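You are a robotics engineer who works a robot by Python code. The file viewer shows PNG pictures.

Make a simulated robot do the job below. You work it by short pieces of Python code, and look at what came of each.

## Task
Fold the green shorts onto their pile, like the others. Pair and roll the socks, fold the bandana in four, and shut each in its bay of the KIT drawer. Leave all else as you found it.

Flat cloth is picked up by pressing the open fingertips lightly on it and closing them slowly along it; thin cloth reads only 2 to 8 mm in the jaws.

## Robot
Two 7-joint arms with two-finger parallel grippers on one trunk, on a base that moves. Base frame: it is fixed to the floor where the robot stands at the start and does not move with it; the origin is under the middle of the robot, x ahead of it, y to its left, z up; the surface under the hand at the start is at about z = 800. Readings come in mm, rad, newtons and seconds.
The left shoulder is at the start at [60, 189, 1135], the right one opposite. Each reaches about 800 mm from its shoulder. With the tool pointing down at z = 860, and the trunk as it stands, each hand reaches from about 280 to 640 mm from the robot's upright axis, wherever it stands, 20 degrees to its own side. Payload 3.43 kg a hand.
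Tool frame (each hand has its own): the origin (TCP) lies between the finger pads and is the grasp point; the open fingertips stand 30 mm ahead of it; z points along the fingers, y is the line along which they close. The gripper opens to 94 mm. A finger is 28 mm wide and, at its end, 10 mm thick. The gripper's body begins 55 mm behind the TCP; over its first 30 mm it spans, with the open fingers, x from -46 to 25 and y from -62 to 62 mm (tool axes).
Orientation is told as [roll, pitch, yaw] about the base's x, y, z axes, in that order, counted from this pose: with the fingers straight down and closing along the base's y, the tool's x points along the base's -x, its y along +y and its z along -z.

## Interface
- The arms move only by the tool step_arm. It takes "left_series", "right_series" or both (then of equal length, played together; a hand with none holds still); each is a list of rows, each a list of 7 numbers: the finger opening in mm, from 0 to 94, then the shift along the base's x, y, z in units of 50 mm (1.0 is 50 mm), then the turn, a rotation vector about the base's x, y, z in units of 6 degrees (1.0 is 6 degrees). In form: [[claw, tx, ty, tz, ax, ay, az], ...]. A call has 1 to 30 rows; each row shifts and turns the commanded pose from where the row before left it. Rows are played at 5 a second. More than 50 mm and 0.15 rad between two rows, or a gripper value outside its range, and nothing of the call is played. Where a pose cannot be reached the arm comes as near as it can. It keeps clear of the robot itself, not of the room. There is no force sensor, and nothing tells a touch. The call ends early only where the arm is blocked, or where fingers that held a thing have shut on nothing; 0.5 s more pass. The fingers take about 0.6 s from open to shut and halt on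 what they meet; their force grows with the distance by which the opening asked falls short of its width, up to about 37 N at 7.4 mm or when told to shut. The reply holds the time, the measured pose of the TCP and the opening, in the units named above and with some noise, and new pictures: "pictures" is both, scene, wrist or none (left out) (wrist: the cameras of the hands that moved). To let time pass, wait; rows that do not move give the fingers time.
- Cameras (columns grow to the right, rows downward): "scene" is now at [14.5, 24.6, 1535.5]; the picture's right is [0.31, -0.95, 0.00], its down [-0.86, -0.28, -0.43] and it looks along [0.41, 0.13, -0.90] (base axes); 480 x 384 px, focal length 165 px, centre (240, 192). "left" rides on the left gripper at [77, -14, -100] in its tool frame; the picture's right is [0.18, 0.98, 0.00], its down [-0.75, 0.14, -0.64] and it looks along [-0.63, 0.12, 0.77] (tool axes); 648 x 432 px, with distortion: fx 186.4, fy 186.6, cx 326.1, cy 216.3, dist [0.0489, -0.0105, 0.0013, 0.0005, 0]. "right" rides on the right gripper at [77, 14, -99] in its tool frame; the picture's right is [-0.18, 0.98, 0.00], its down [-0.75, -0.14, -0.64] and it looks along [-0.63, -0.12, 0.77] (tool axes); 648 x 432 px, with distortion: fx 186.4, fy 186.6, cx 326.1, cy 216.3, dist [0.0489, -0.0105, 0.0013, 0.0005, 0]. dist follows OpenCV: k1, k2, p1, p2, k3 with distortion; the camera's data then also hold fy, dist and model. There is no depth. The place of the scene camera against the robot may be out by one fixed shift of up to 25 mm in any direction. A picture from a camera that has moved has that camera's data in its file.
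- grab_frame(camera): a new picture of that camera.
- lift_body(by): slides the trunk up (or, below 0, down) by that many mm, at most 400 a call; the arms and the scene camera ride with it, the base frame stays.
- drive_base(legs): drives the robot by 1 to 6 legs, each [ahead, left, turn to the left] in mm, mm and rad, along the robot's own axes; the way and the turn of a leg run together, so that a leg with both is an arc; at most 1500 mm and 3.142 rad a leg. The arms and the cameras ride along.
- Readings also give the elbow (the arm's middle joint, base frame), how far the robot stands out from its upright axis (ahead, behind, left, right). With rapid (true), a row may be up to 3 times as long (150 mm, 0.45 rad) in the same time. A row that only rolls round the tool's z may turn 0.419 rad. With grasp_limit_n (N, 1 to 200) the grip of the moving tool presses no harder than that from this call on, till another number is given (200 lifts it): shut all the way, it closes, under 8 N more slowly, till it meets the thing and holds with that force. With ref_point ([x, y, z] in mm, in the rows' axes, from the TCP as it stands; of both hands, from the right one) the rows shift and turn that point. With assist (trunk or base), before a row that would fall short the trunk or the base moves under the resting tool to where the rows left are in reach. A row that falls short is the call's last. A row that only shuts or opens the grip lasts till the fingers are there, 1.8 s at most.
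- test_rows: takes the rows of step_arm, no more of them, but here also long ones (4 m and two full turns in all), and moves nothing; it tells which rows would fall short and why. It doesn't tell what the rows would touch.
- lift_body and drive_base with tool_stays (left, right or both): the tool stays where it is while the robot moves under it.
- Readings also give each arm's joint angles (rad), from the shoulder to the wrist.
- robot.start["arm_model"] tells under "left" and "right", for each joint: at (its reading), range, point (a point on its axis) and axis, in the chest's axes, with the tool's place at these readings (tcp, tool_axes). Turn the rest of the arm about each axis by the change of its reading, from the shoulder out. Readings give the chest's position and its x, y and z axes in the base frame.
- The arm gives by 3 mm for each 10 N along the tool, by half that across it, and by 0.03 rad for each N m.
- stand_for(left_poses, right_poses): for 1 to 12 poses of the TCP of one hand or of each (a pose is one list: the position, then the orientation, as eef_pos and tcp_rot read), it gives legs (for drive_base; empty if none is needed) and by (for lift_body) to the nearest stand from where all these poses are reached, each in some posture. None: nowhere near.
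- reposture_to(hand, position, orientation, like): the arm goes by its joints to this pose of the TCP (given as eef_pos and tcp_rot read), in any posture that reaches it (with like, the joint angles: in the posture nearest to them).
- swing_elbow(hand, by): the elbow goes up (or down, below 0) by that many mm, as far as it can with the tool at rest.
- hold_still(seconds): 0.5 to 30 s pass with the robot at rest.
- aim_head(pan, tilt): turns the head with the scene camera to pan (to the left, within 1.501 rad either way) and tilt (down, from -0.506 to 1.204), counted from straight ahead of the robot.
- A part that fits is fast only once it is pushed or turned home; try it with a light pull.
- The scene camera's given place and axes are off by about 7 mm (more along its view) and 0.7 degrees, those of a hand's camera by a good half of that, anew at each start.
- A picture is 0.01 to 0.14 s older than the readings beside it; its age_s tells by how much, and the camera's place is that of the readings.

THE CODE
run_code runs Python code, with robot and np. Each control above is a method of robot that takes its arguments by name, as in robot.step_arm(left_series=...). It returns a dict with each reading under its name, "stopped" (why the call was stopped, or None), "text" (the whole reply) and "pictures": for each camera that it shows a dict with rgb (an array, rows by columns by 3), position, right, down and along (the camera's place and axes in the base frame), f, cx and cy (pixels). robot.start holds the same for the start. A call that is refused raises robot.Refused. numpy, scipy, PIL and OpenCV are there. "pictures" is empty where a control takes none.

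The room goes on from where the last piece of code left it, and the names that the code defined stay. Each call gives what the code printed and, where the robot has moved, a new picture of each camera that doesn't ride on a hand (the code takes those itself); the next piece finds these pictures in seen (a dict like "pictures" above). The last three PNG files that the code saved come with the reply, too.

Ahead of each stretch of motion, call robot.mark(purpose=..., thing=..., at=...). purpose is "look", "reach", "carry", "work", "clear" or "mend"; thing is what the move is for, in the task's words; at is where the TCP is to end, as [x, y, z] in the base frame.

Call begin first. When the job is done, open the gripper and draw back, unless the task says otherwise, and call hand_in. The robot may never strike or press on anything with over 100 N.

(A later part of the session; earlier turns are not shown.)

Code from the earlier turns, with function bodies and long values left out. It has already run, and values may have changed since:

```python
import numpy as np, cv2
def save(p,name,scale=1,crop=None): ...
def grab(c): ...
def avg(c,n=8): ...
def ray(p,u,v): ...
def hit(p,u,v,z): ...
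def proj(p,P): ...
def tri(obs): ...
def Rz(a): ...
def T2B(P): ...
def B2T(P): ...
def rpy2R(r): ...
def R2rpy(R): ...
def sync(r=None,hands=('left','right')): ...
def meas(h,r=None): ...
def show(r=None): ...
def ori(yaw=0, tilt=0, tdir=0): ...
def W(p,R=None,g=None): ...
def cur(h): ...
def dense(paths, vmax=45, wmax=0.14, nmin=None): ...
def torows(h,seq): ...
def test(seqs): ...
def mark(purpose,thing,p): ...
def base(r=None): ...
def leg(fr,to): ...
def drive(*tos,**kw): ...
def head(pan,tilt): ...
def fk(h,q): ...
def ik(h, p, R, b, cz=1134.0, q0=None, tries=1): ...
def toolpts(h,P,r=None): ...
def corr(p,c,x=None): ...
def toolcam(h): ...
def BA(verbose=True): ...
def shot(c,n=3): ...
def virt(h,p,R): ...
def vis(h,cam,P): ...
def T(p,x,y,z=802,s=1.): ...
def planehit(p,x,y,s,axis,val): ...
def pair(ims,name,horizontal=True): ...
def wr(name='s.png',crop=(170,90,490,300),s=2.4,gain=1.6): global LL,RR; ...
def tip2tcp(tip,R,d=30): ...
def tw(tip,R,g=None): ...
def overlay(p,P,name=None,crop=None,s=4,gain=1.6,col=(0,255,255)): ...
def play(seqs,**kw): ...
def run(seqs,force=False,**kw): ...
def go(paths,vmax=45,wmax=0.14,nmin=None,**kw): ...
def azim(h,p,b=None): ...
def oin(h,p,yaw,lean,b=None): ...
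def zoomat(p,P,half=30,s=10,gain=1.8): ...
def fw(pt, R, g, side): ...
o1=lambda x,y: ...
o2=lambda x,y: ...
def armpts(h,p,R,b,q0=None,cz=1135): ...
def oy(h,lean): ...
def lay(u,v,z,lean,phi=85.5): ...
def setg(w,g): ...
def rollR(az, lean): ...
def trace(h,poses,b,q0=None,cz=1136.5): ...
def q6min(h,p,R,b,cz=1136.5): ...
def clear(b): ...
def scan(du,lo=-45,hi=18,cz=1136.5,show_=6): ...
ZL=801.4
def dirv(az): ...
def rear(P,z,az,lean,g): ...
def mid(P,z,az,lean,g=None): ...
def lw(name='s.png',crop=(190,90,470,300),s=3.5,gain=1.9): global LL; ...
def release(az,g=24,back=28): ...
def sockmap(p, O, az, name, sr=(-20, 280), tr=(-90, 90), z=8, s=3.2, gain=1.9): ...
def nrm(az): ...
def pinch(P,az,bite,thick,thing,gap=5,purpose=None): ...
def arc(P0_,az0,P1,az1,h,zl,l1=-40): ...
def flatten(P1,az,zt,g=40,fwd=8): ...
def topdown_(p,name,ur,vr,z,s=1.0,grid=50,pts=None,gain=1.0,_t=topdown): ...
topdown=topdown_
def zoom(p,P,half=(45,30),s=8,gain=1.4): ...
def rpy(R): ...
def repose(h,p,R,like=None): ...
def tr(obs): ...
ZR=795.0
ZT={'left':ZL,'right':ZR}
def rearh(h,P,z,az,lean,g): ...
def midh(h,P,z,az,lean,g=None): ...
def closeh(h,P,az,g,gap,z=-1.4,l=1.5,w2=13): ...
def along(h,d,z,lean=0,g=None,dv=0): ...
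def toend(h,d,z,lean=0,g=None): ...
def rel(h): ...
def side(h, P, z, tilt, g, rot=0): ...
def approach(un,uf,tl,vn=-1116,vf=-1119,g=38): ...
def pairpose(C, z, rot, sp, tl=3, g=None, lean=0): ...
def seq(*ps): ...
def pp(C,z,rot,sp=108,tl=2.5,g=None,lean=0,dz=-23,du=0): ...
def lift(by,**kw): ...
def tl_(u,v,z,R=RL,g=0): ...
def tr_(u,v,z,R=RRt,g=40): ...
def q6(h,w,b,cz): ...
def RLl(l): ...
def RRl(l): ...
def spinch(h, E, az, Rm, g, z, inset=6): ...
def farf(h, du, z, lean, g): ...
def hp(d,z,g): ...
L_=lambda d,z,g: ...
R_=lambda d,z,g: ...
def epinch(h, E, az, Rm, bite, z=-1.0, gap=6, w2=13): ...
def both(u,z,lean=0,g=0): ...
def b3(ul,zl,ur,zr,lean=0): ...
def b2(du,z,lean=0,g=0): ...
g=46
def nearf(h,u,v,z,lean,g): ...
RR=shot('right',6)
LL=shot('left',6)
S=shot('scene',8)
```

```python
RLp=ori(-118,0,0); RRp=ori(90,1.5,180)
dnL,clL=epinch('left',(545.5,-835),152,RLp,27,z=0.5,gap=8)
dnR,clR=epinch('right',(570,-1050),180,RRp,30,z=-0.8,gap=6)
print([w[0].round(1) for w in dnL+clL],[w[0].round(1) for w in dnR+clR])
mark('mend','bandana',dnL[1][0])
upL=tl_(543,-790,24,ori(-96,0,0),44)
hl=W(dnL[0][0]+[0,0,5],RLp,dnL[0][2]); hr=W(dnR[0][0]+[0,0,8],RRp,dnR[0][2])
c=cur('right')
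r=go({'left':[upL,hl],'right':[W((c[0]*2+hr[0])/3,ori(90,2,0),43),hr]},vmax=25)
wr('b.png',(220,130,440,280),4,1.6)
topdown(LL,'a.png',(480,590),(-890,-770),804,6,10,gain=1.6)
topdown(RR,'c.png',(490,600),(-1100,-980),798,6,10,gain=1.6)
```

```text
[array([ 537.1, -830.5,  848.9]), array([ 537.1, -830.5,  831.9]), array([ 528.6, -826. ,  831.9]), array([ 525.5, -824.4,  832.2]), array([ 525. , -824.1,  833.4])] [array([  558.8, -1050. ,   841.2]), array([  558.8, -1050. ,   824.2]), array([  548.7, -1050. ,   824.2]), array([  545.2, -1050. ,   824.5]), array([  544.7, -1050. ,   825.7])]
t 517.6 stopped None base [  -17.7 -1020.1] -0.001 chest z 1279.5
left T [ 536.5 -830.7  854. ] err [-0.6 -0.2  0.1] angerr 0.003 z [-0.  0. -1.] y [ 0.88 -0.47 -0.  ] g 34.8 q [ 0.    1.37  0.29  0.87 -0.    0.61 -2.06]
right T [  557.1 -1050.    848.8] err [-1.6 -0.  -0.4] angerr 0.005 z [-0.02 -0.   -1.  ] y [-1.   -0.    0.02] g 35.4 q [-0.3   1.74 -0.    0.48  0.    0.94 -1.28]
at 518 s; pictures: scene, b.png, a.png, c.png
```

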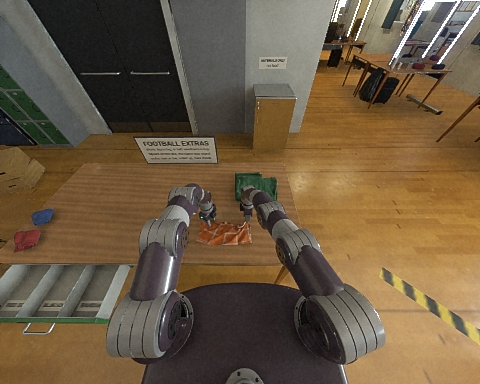

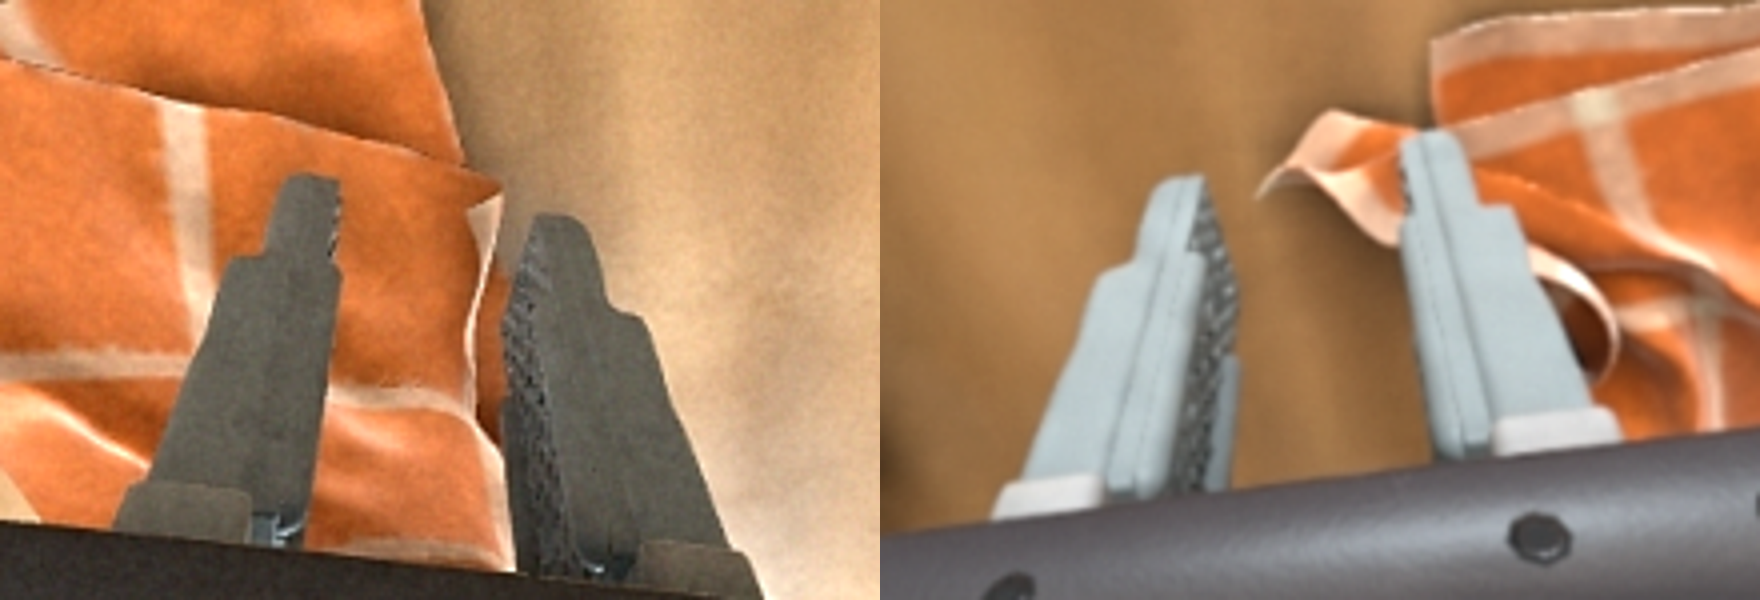

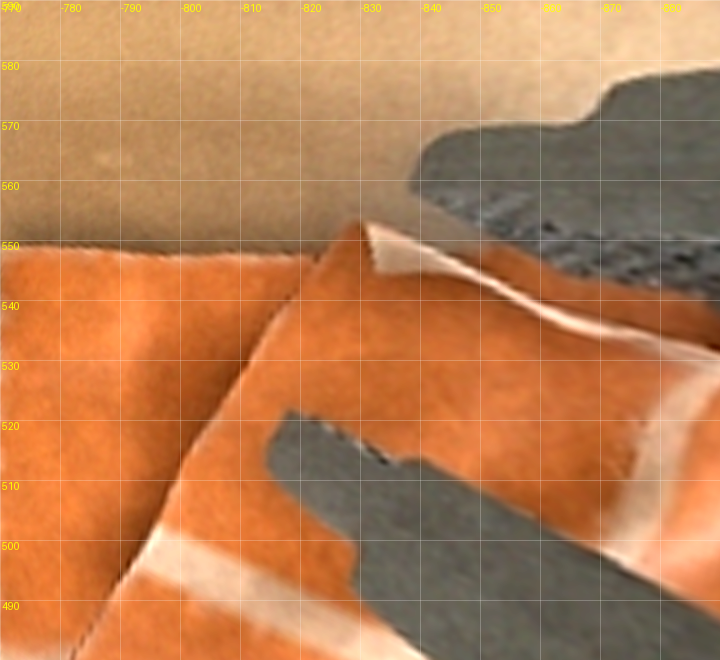

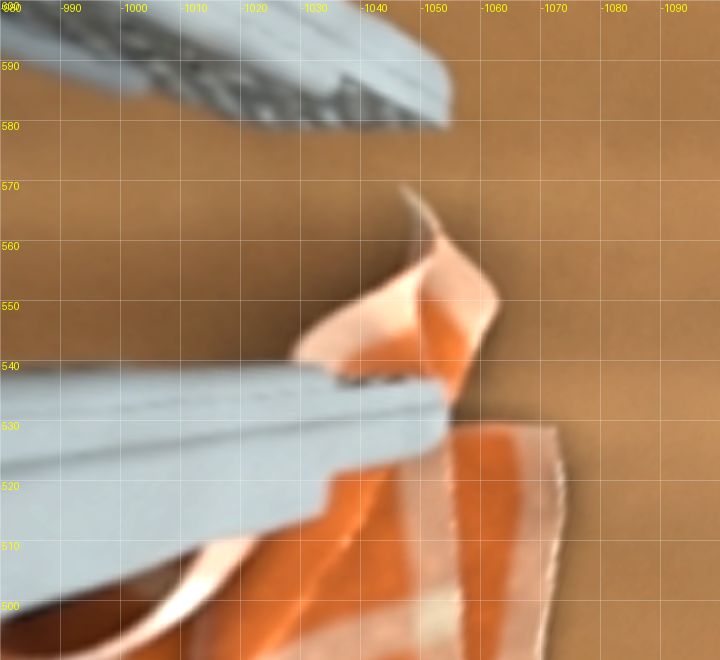

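```python
r=go({'left':[dnL[1]],'right':[dnR[1]]},vmax=13)
up=lambda w,d: W(w[0]+np.array(d,float),w[1],w[2])
r=go({'left':clL+[up(clL[-1],[-4,6,22])],'right':clR+[up(clR[-1],[-12,0,22])]},vmax=14,nmin=[4,1,1,2])
wr('b.png',(200,110,460,280),3.4,1.6)
S=shot('scene',4)
topdown(S,'c.png',(330,620),(-1150,-700),802,2,50,gain=1.3)
```

```text
Traceback (most recent call last):
  File "code181", line 2, in <module>
    r=go({'left':[dnL[1]],'right':[dnR[1]]},vmax=13)
  File "code25", line 22, in go
    def go(paths,vmax=45,wmax=0.14,nmin=None,**kw): return run(dense(paths,vmax,wmax,nmin),**kw)
                                                           ~~~^^^^^^^^^^^^^^^^^^^^^^^^^^^^^^^^^^
  File "code25", line 20, in run
    if not t.startswith('every row is in reach') and not force: raise RuntimeError(t)
                                                                ^^^^^^^^^^^^^^^^^^^^^
RuntimeError: right hand would fall short: row 1, 2 (row 1: joint 6 at its end (1 is at the shoulder); short by 5.0 mm and 0.0 rad; the last pose is in reach with the trunk moved by -50.0 mm; with assist the robot looks for a place from which the rows are in reach)
at 518 s; pictures: scene
```

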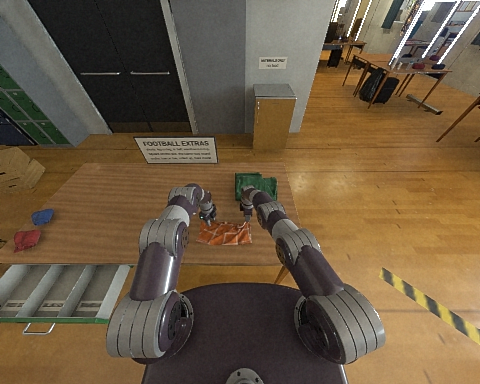

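```python
poses=[('right',dnR[1]),('right',tr_(425,-1050,110,RRl(0),0)),('left',tl_(440,-785,110,RLl(0),0)),('left',side('left',(405,-1055),0,3,36)),('right',side('right',(510,-1055),0,3,36))]
for bu,cz in ((-17.7,1279.5),(-17.7,1250),(5,1279.5),(15,1279.5)):
    print(bu,cz,[(round(e,1),round(q[5],2)) for e,q in (ik(h,w[0],w[1],(bu,-1020,0),cz) for h,w in poses)])
```

```text
-17.7 1279.5 [(np.float64(7.0), np.float64(0.94)), (np.float64(0.0), np.float64(0.36)), (np.float64(0.0), np.float64(0.34)), (np.float64(0.0), np.float64(0.3)), (np.float64(0.0), np.float64(0.73))]
-17.7 1250 [(np.float64(1.2), np.float64(0.94)), (np.float64(0.0), np.float64(0.39)), (np.float64(0.0), np.float64(0.38)), (np.float64(0.0), np.float64(0.31)), (np.float64(0.0), np.float64(0.71))]
5 1279.5 [(np.float64(0.0), np.float64(0.85)), (np.float64(0.0), np.float64(0.29)), (np.float64(0.0), np.float64(0.27)), (np.float64(0.0), np.float64(0.26)), (np.float64(0.0), np.float64(0.62))]
15 1279.5 [(np.float64(0.0), np.float64(0.77)), (np.float64(0.0), np.float64(0.26)), (np.float64(0.0), np.float64(0.24)), (np.float64(0.0), np.float64(0.25)), (np.float64(0.0), np.float64(0.58))]
at 518 s; pictures: none, as the robot has not moved
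```

```python
drive((10,-1020,0),tool_stays='both')
r=go({'left':[dnL[1]],'right':[dnR[1]]},vmax=13)
up=lambda w,d: W(w[0]+np.array(d,float),w[1],w[2])
r=go({'left':clL+[up(clL[-1],[-4,6,22])],'right':clR+[up(clR[-1],[-12,0,22])]},vmax=14,nmin=[4,1,1,2])
wr('b.png',(200,110,460,280),3.4,1.6)
S=shot('scene',4)
topdown(S,'c.png',(330,620),(-1150,-700),802,2,50,gain=1.3)
```

```text
t 519.0 stopped None base [    9.9 -1023.1] 0.004 chest z 1279.3
left T [ 536.2 -830.6  854.5] err [0. 0. 0.] angerr 0.0 z [-0.  0. -1.] y [ 0.88 -0.47 -0.  ] g 34.8 q [ 0.    1.26  0.38  1.   -0.    0.5  -2.06]
right T [  557.  -1050.1   849.7] err [0. 0. 0.] angerr 0.0 z [-0.02 -0.   -1.  ] y [-1.   -0.    0.02] g 35.4 q [-0.31  1.5   0.19  0.72  0.    0.74 -1.26]
t 519.9 stopped None base [    9.9 -1023.1] 0.004 chest z 1279.8
left T [ 537.6 -830.6  833.4] err [ 0.5 -0.1  1.5] angerr 0.003 z [-0.  0. -1.] y [ 0.88 -0.47 -0.  ] g 34.8 q [ 0.    1.35  0.36  0.93 -0.    0.5  -2.05]
right T [  559.4 -1049.6   827.2] err [0.7 0.4 3. ] angerr 0.003 z [-0.03 -0.   -1.  ] y [-1.   -0.    0.03] g 35.4 q [-0.31  1.65  0.12  0.6   0.01  0.8  -1.27]
t 522.0 stopped None base [    9.9 -1023.1] 0.004 chest z 1279.4
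left T [ 521.7 -817.6  855.2] err [ 0.7  0.5 -0.2] angerr 0.006 z [ 0.  0. -1.] y [ 0.89 -0.47 -0.  ] g 3.2 q [ 0.03  1.21  0.43  1.07 -0.01  0.44 -2.08]
right T [  533.  -1050.4   846.9] err [ 0.4 -0.4 -0.8] angerr 0.003 z [-0.02 -0.   -1.  ] y [-1.   -0.    0.02] g 1.9 q [-0.33  1.39  0.29  0.85  0.01  0.63 -1.25]
at 522 s; pictures: scene, b.png, c.png
```

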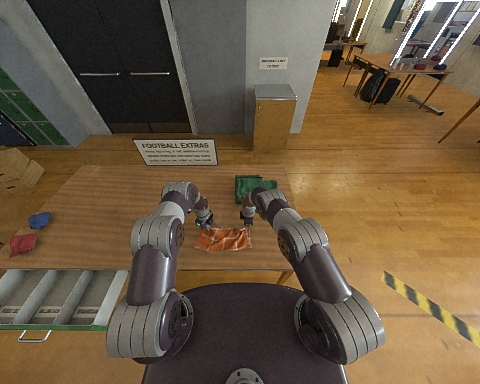

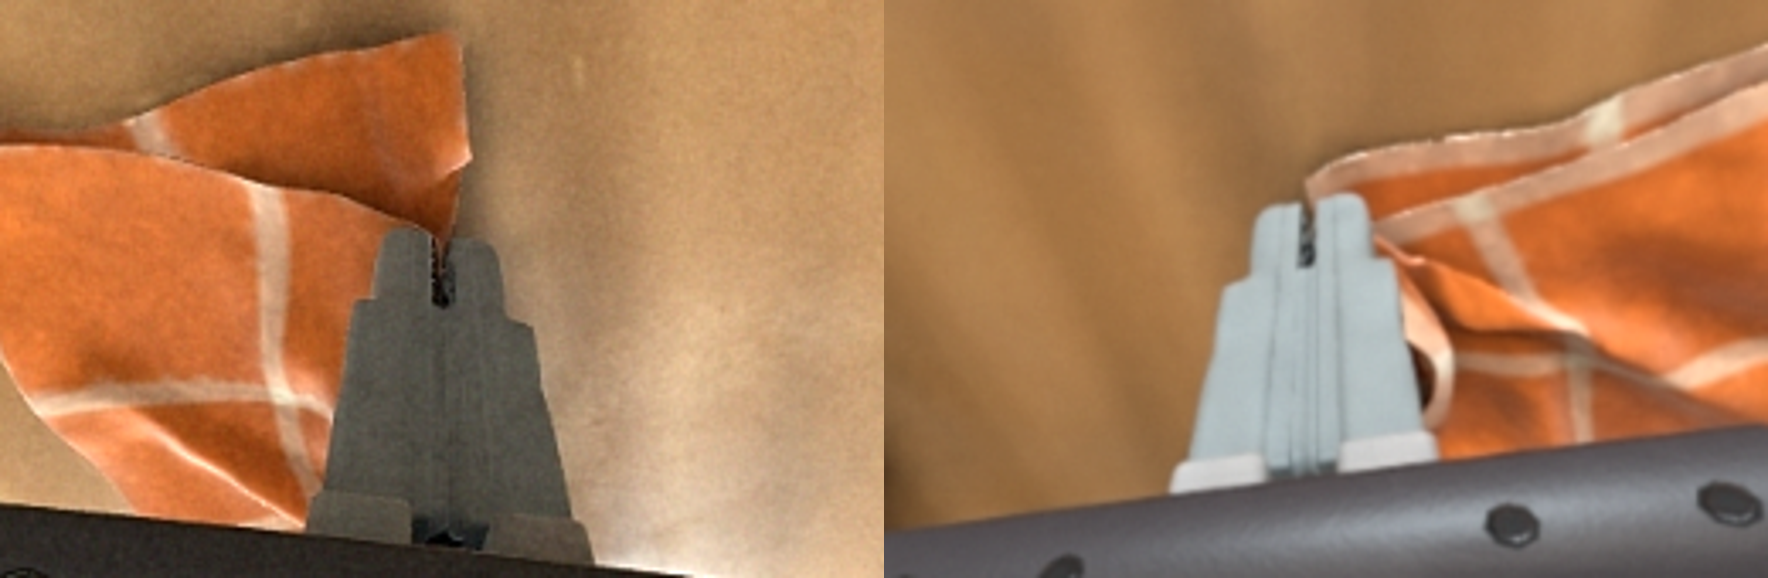

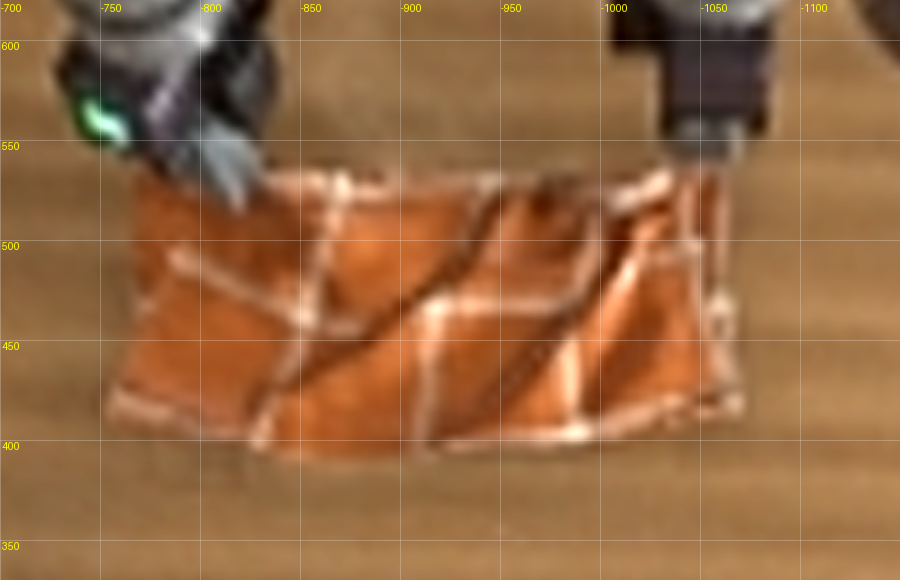

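```python
LL=shot('left',6)
overlay(LL,None,'a.png',(255,110,375,215),9,1.8)
topdown(LL,'b.png',(390,580),(-880,-740),803,5,10,gain=1.6)
```

```text
at 522 s; pictures: a.png, b.png
```

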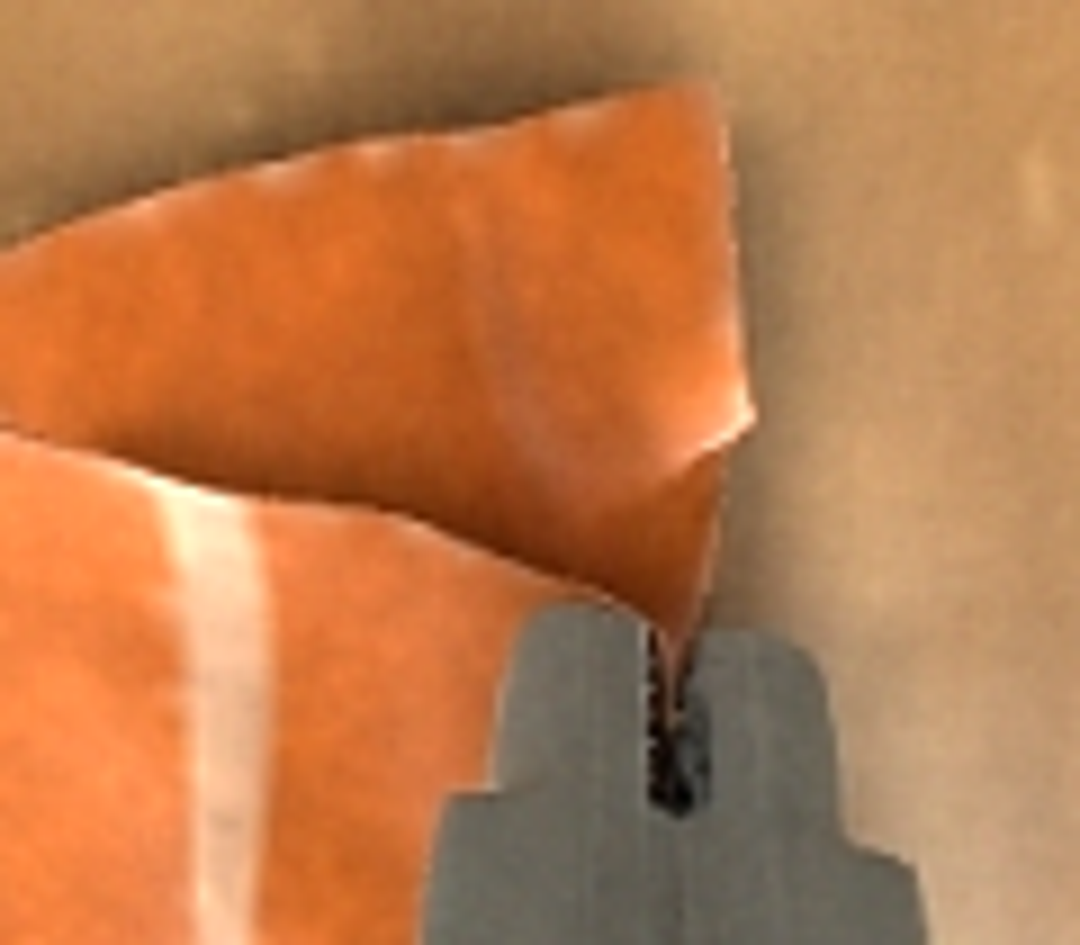

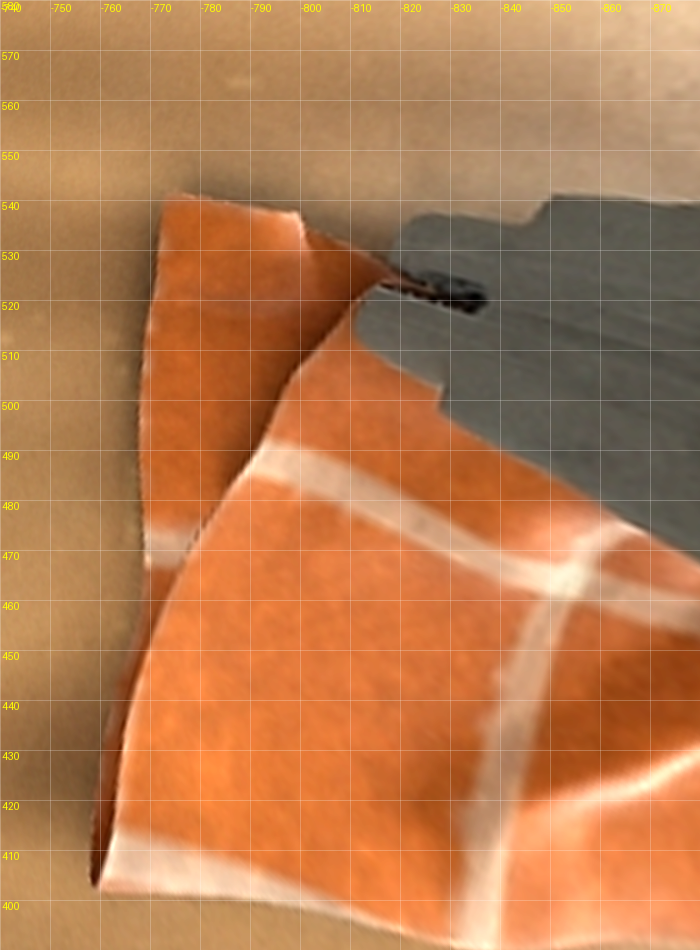

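```python
mark('mend','bandana',tl_(465,-792,80,ori(-98,0,0),0)[0])
r=go({'left':[tl_(500,-803,52,ori(-108,0,0),0),tl_(465,-792,80,ori(-98,0,0),0)],'right':[tr_(503,-1052,52,RRl(0),0),tr_(455,-1052,80,RRl(0),0)]},vmax=22)
wr('b.png',(170,70,490,290),2.8,1.6)
S=shot('scene',4)
topdown(S,'c.png',(330,620),(-1150,-700),802,2,50,gain=1.3)
```

```text
t 523.5 stopped None base [    9.9 -1023.1] 0.004 chest z 1279.4
left T [ 466.1 -791.3  911.1] err [ 1.1  0.7 -0.3] angerr 0.004 z [-0. -0. -1.] y [ 0.99 -0.14 -0.  ] g 3.2 q [ 0.1   0.88  0.57  1.39  0.01  0.3  -1.82]
right T [  455.5 -1051.8   904.3] err [ 0.5  0.2 -0.7] angerr 0.002 z [-0. -0. -1.] y [-1. -0.  0.] g 1.9 q [-0.39  0.94  0.54  1.31 -0.    0.35 -1.18]
at 524 s; pictures: scene, b.png, c.png
```

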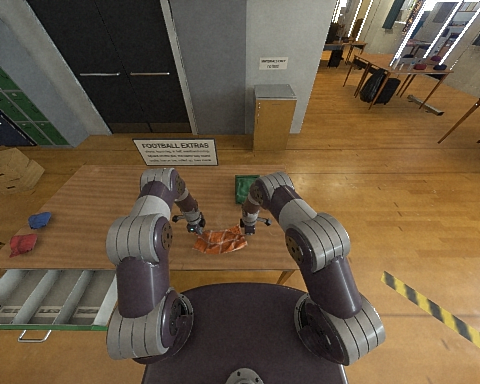

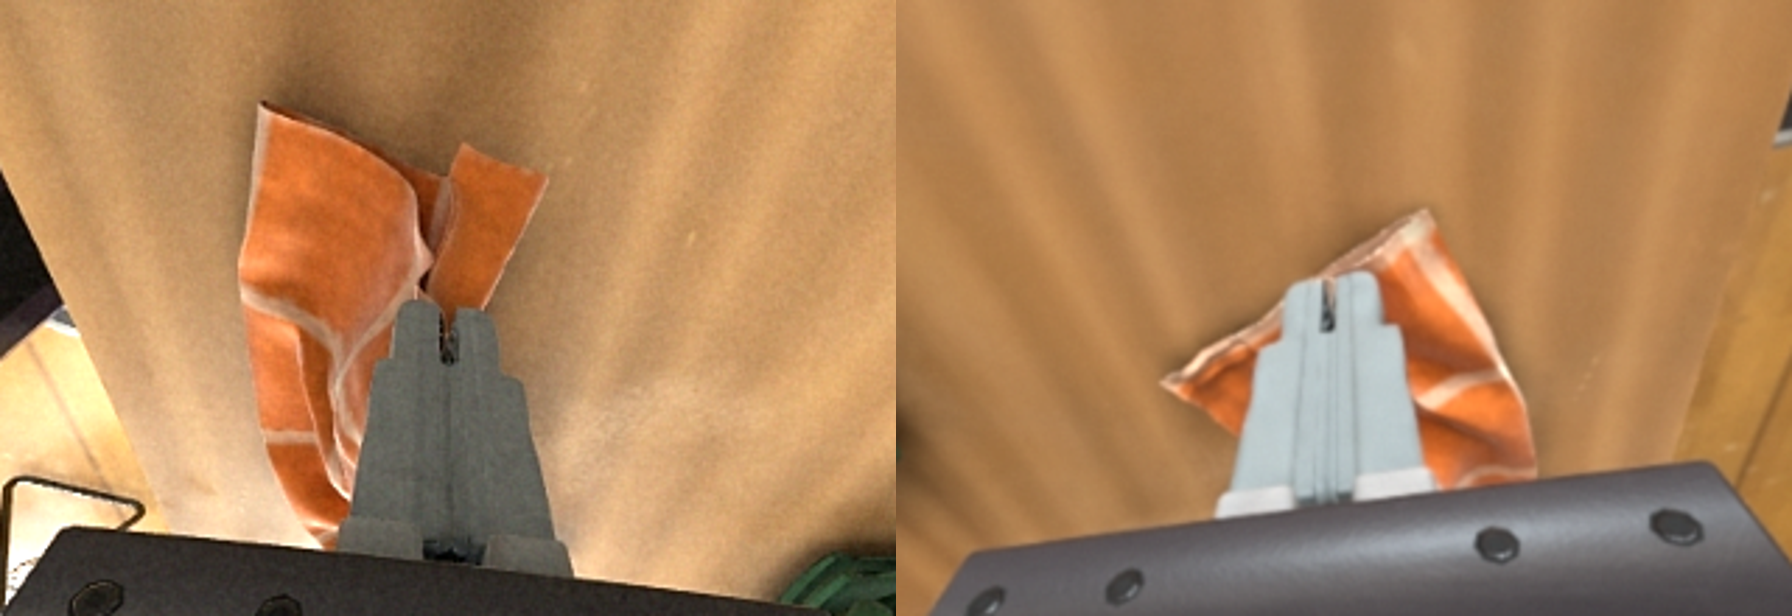

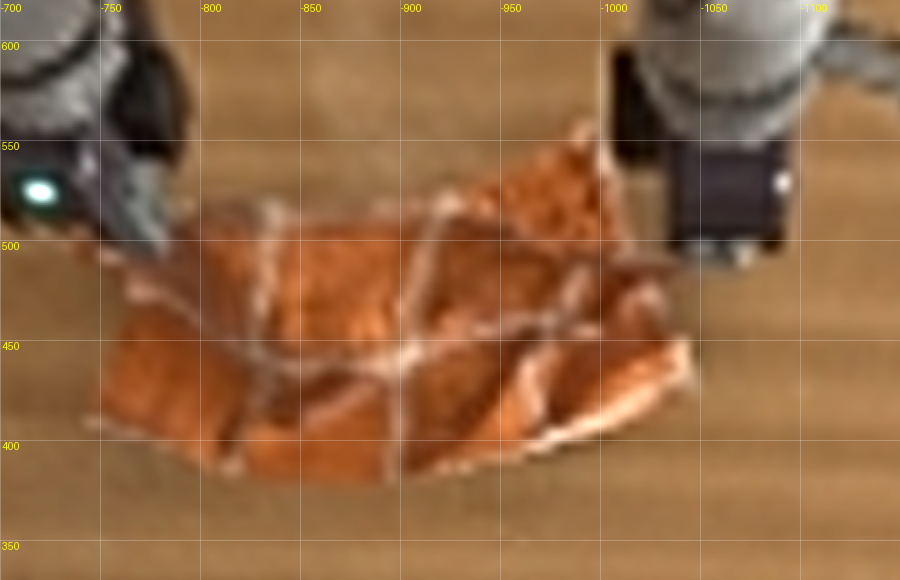

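```python
RLq=ori(-112,0,0)
mark('mend','bandana',tl_(527,-795,7,RLq,0)[0])
r=go({'left':[tl_(500,-792,52,ori(-105,0,0),0),tl_(527,-795,20,RLq,0),tl_(528,-796,7,RLq,0),tl_(528+13,-796-5,8,RLq,30),tl_(545,-790,42,ori(-104,0,0),34)],
      'right':[tr_(440,-1062,58,RRl(0),0),tr_(425,-1068,35,RRl(0),0),tr_(422,-1070,25,RRl(0),0),tr_(425,-1070,30,RRl(0),30),tr_(470,-1050,62,ori(96,0,0),35)]},vmax=22,nmin=[1,1,1,2,1])
wr('b.png',(170,70,490,290),2.8,1.6)
S=shot('scene',4)
topdown(S,'c.png',(330,620),(-1150,-700),802,2,50,gain=1.3)
pair([topdown(LL,None,(400,600),(-900,-700),ZL+2,3.6,20,gain=1.4),topdown(RR,None,(400,600),(-1110,-910),ZR+2,3.6,20,gain=1.4)],'a.png')
```

```text
t 526.7 stopped None base [    9.9 -1023.1] 0.004 chest z 1279.4
left T [ 545.3 -790.1  872.9] err [ 0.3 -0.1 -0.5] angerr 0.002 z [-0. -0. -1.] y [ 0.97 -0.24  0.  ] g 34.3 q [ 0.09  1.23  0.37  1.    0.    0.54 -1.91]
right T [  470.4 -1049.9   887.1] err [0.4 0.1 0.1] angerr 0.005 z [-0. -0. -1.] y [-0.99 -0.1   0.  ] g 36.2 q [-0.38  1.03  0.51  1.21 -0.01  0.39 -1.29]
at 527 s; pictures: scene, b.png, c.png, a.png
```

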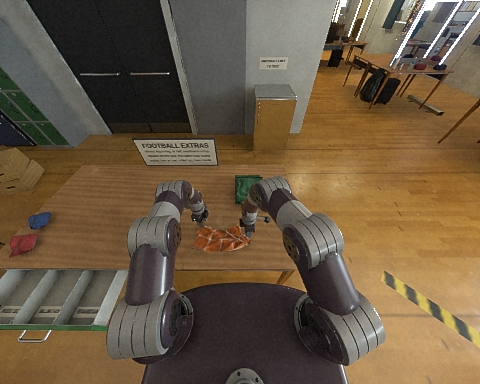

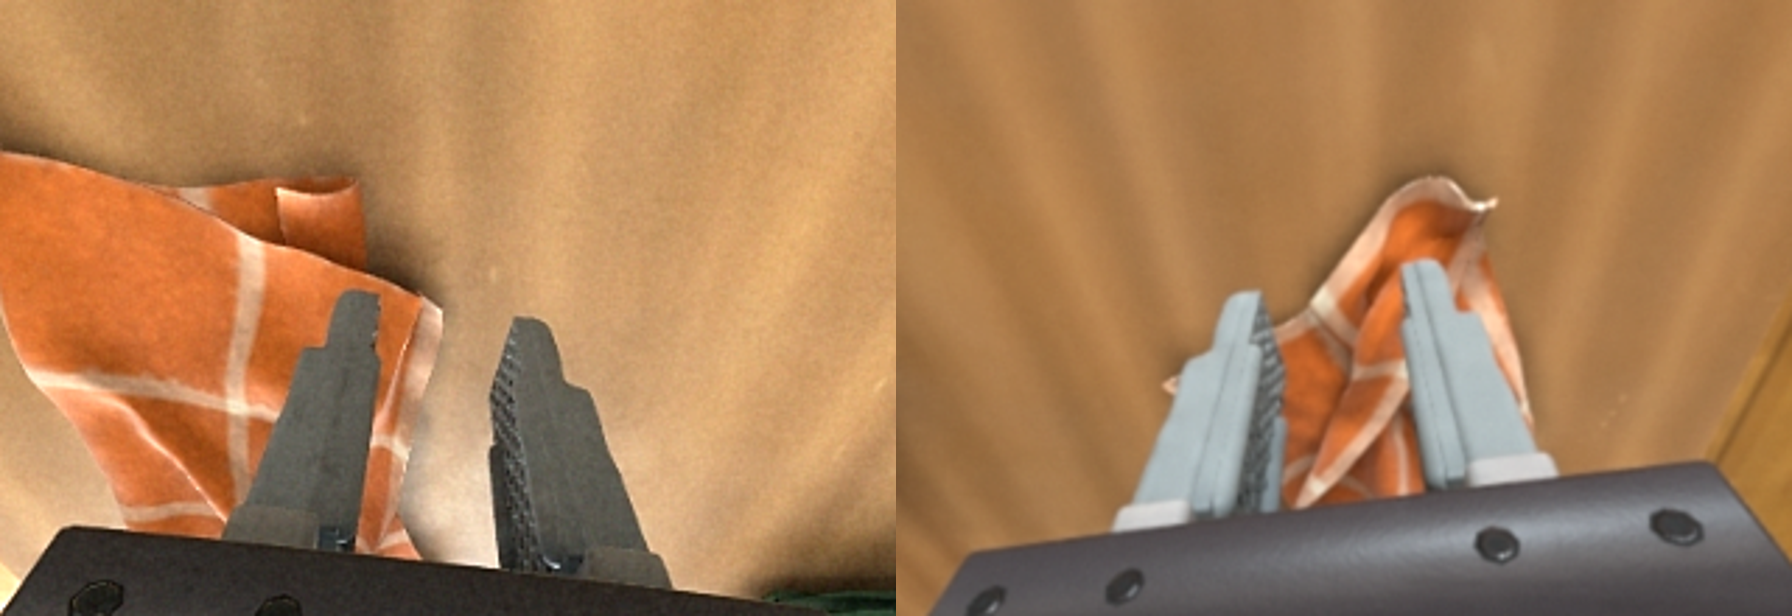

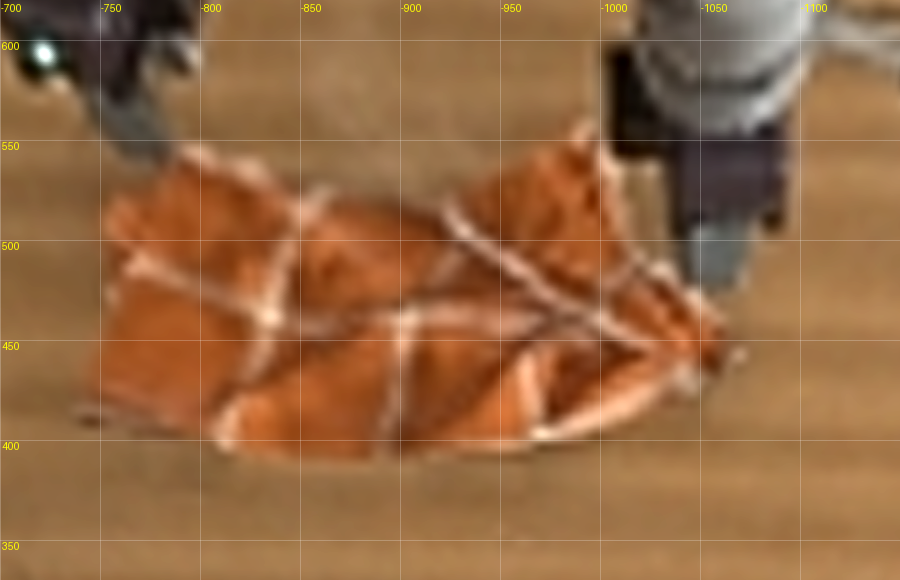

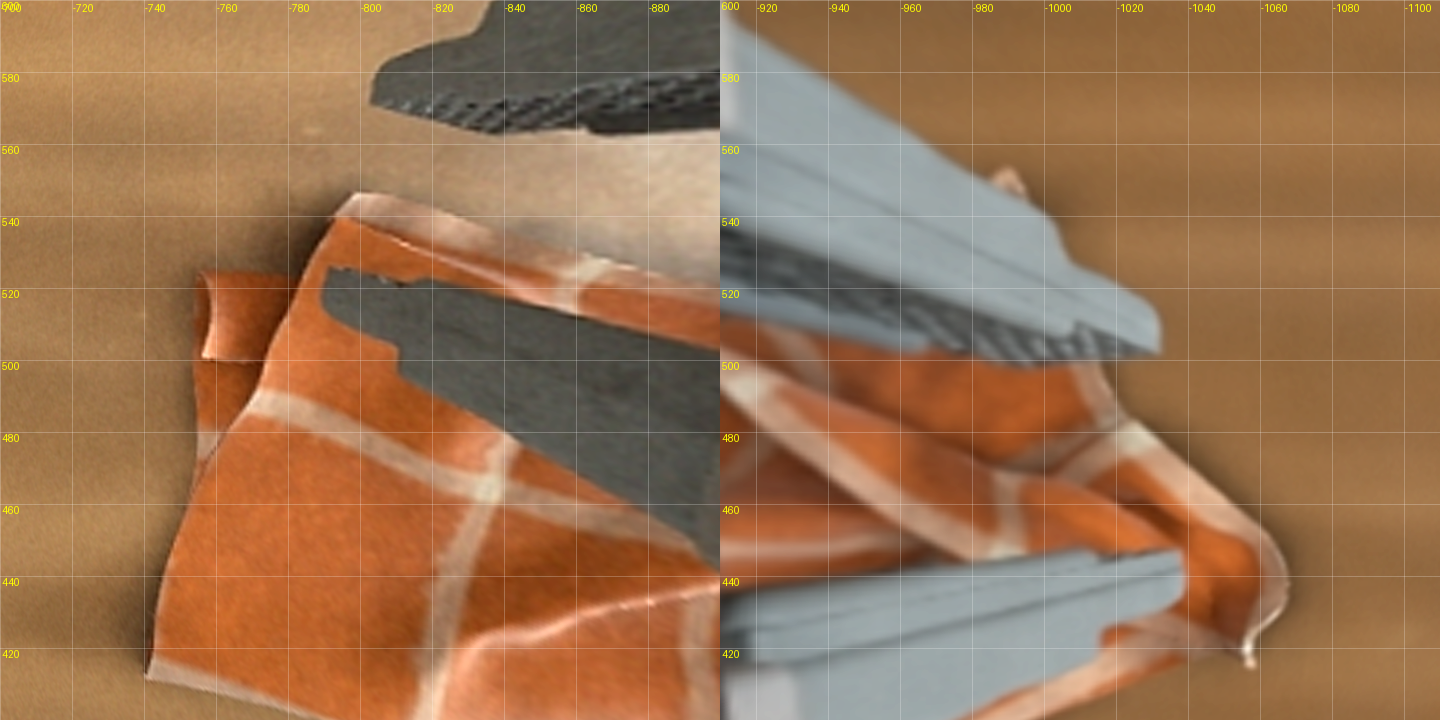

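```python
R1=shot('right',5);L1=shot('left',5)
mark('mend','bandana',tl_(545,-806,22,ori(-107,0,0),28)[0])
r=go({'left':[tl_(543,-806,24,ori(-107,0,0),28)],'right':[tr_(425,-1052,52,ori(96,0,0),44)]},vmax=25)
R2=shot('right',5);L2=shot('left',5)
pair([overlay(R1,None,None,(290,120,410,260),6,1.6),overlay(R2,None,None,(240,110,380,250),6,1.6)],'a.png')
pair([overlay(L1,None,None,(250,120,370,250),6,1.7),overlay(L2,None,None,(250,110,380,240),6,1.7)],'b.png')
```

```text
t 527.7 stopped None base [    9.9 -1023.1] 0.004 chest z 1279.4
left T [ 543.8 -806.3  854.8] err [ 0.8 -0.3 -0.6] angerr 0.005 z [-0. -0. -1.] y [ 0.96 -0.29 -0.  ] g 28.1 q [ 0.05  1.29  0.36  0.96  0.    0.54 -1.92]
right T [  425.1 -1052.5   877.5] err [ 0.1 -0.5  0.5] angerr 0.005 z [-0. -0. -1.] y [-0.99 -0.1   0.  ] g 44.0 q [-0.42  0.96  0.6   1.34 -0.01  0.25 -1.24]
at 528 s; pictures: scene, a.png, b.png
```

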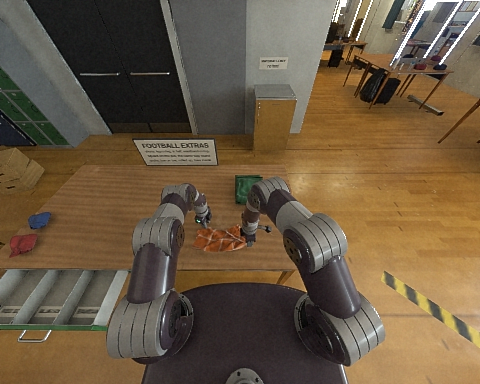

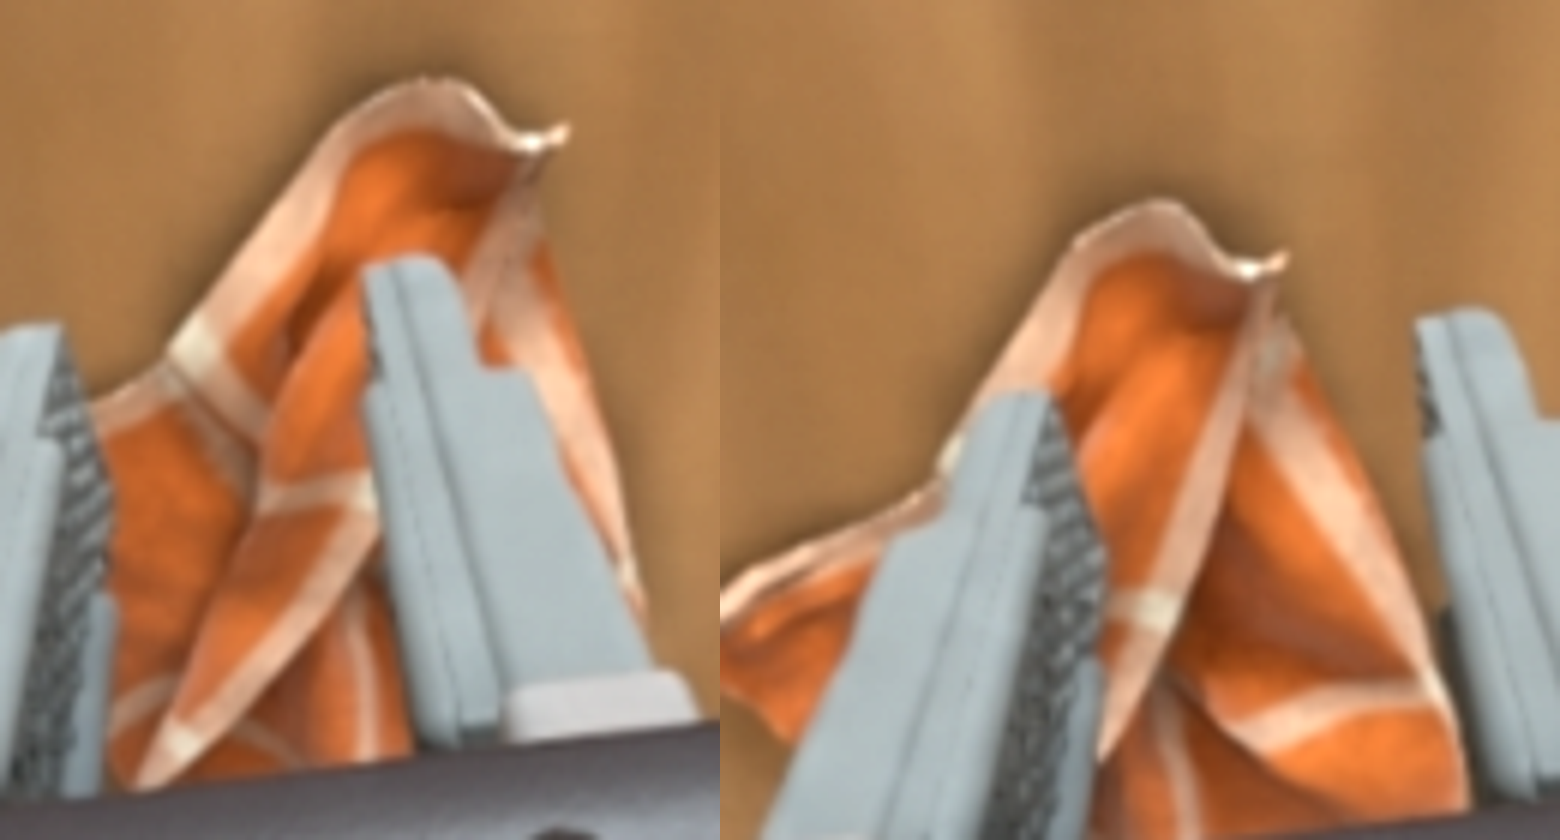

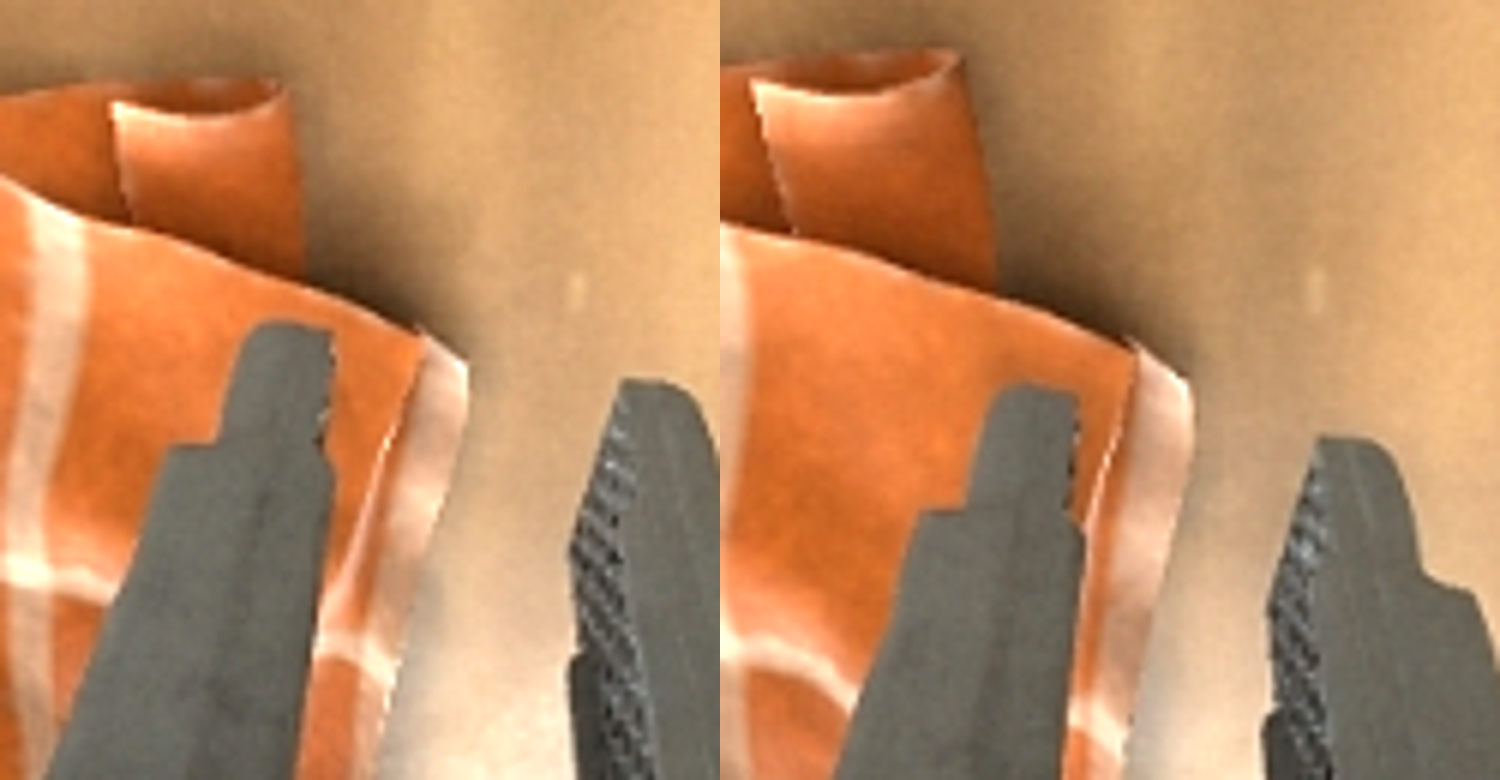

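```python
for n,a,b in (('ridge end',(320,175),(318.3,167)),('tip',(327.8,180.8),(328.3,174.2)),('edge x stripe',(313.3,233.3),(315,232.5)),('ridge x stripe',(304.2,225),(309.2,227.5)),('hem corner',(268.7,137),(255.3,123.7))):
    print(n,end=' ');tr([(L1,*a),(L2,*b)])
for n,a,b in (('tip',(384.5,140.8),(334.2,152.5)),('spot',(378.3,143.8),(328,154.7)),('bend',(363.3,133.3),(313.3,143.7)),('edge x stripe',(350.8,201.7),(312.5,212))):
    print(n,end=' ');tr([(R1,*a),(R2,*b)])
overlay(L2,None,'a.png',(290,150,350,250),10,1.7)
overlay(R2,None,'b.png',(280,130,360,220),11,1.6)
```

```text
ridge end [ 539.6 -788.8  810.2] [[np.float64(-0.2), np.float64(0.2)], [np.float64(0.2), np.float64(-0.2)]]
tip [ 545.9 -802.4  796.7] [[np.float64(-0.2), np.float64(0.2)], [np.float64(0.2), np.float64(-0.2)]]
edge x stripe [ 528.6 -845.2  824.6] [[np.float64(0.2), np.float64(-1.0)], [np.float64(-0.2), np.float64(1.1)]]
ridge x stripe [ 497.  -939.8  710. ] [[np.float64(0.7), np.float64(0.9)], [np.float64(-0.8), np.float64(-1.0)]]
hem corner [ 501.5 -755.4  806.3] [[np.float64(-0.2), np.float64(0.2)], [np.float64(0.2), np.float64(-0.2)]]
tip [  418.4 -1063.7   811.1] [[np.float64(0.0), np.float64(0.1)], [np.float64(-0.0), np.float64(-0.0)]]
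spot [  424.  -1062.4   812.2] [[np.float64(-0.0), np.float64(-0.3)], [np.float64(0.0), np.float64(0.3)]]
bend [  436.3 -1070.2   804.3] [[np.float64(-0.0), np.float64(-0.4)], [np.float64(0.1), np.float64(0.4)]]
edge x stripe [ 447.8 -995.3  804.9] [[np.float64(0.1), np.float64(0.5)], [np.float64(-0.1), np.float64(-0.4)]]
at 528 s; pictures: a.png, b.png
```

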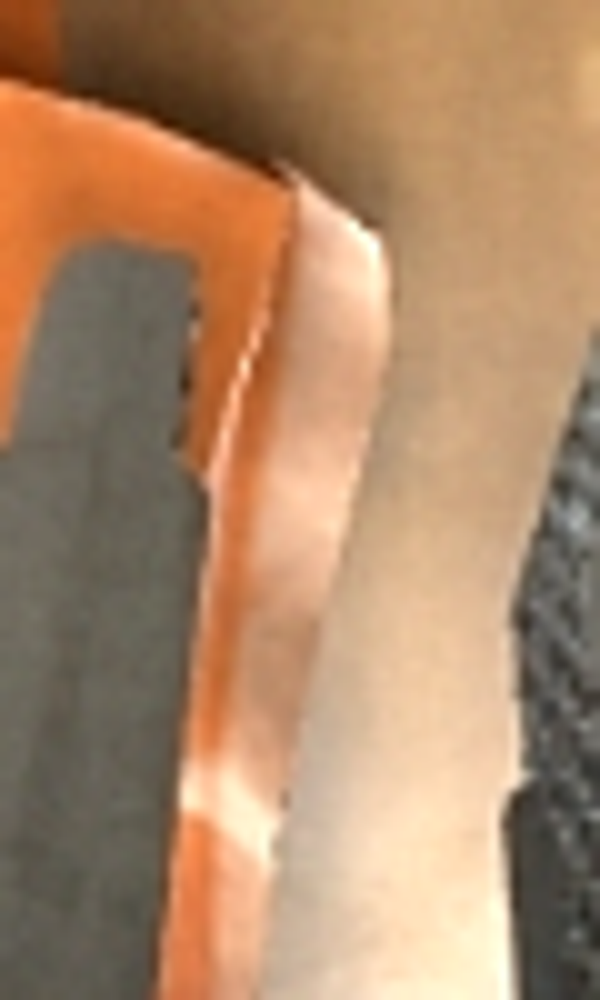

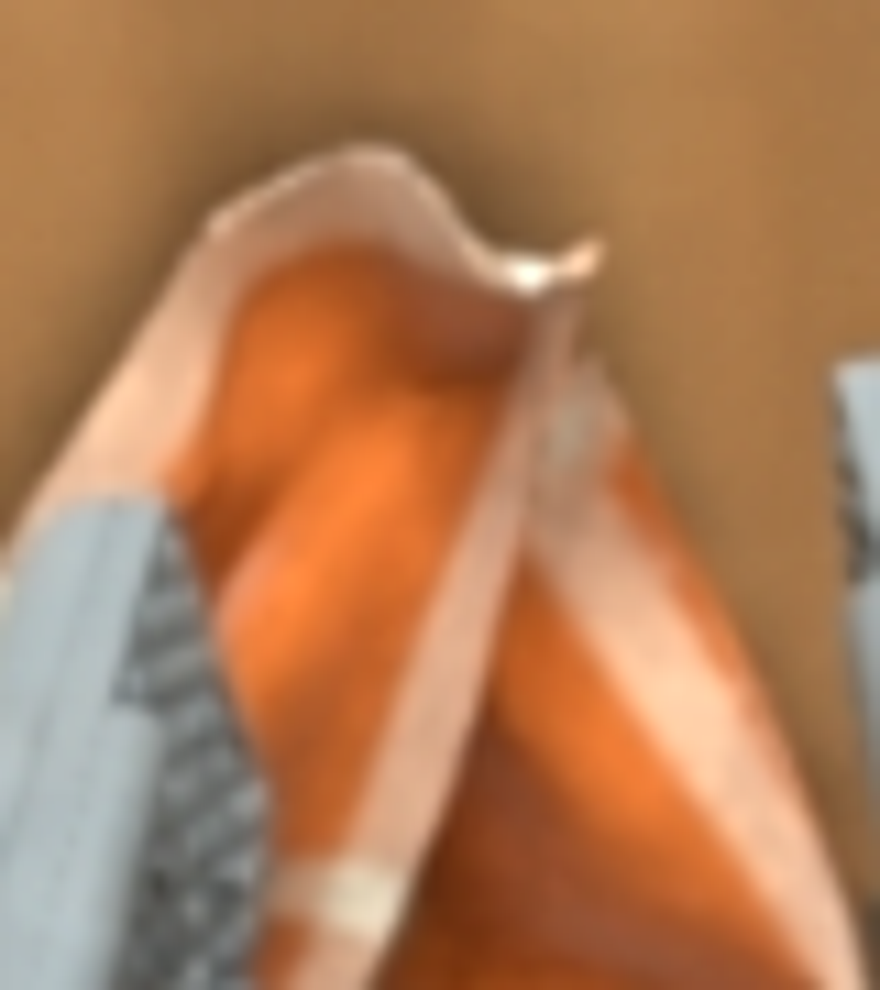

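```python
RRp=ori(118,1.5,208)
mark('mend','bandana',tl_(512,-755,0,RLl(0),32)[0])
r=go({'left':[tl_(528,-780,32,ori(-98,0,0),32),tl_(513,-755,26,RLl(0),34)],'right':[tr_(485,-1022,52,ori(107,0,0),38),tr_(537,-982,30,RRp,33)]},vmax=26)
wr('b.png',(220,100,440,270),4,1.6)
topdown(LL,'a.png',(460,570),(-820,-710),804,6,10,gain=1.6)
topdown(RR,'c.png',(470,590),(-1040,-920),797,6,10,gain=1.6)
```

```text
t 529.7 stopped None base [    9.9 -1023.1] 0.004 chest z 1279.4
left T [ 513.8 -754.2  857. ] err [ 0.8  0.8 -0.4] angerr 0.001 z [-0. -0. -1.] y [ 1.  0. -0.] g 34.3 q [ 0.17  1.19  0.44  1.07 -0.    0.44 -1.74]
right T [ 537.7 -981.2  854.8] err [-0.   0.5 -0.2] angerr 0.004 z [-0.02 -0.02 -1.  ] y [-0.88 -0.47  0.03] g 32.1 q [-0.45  1.53  0.17  0.67 -0.    0.8  -1.6 ]
at 530 s; pictures: scene, b.png, a.png, c.png
```

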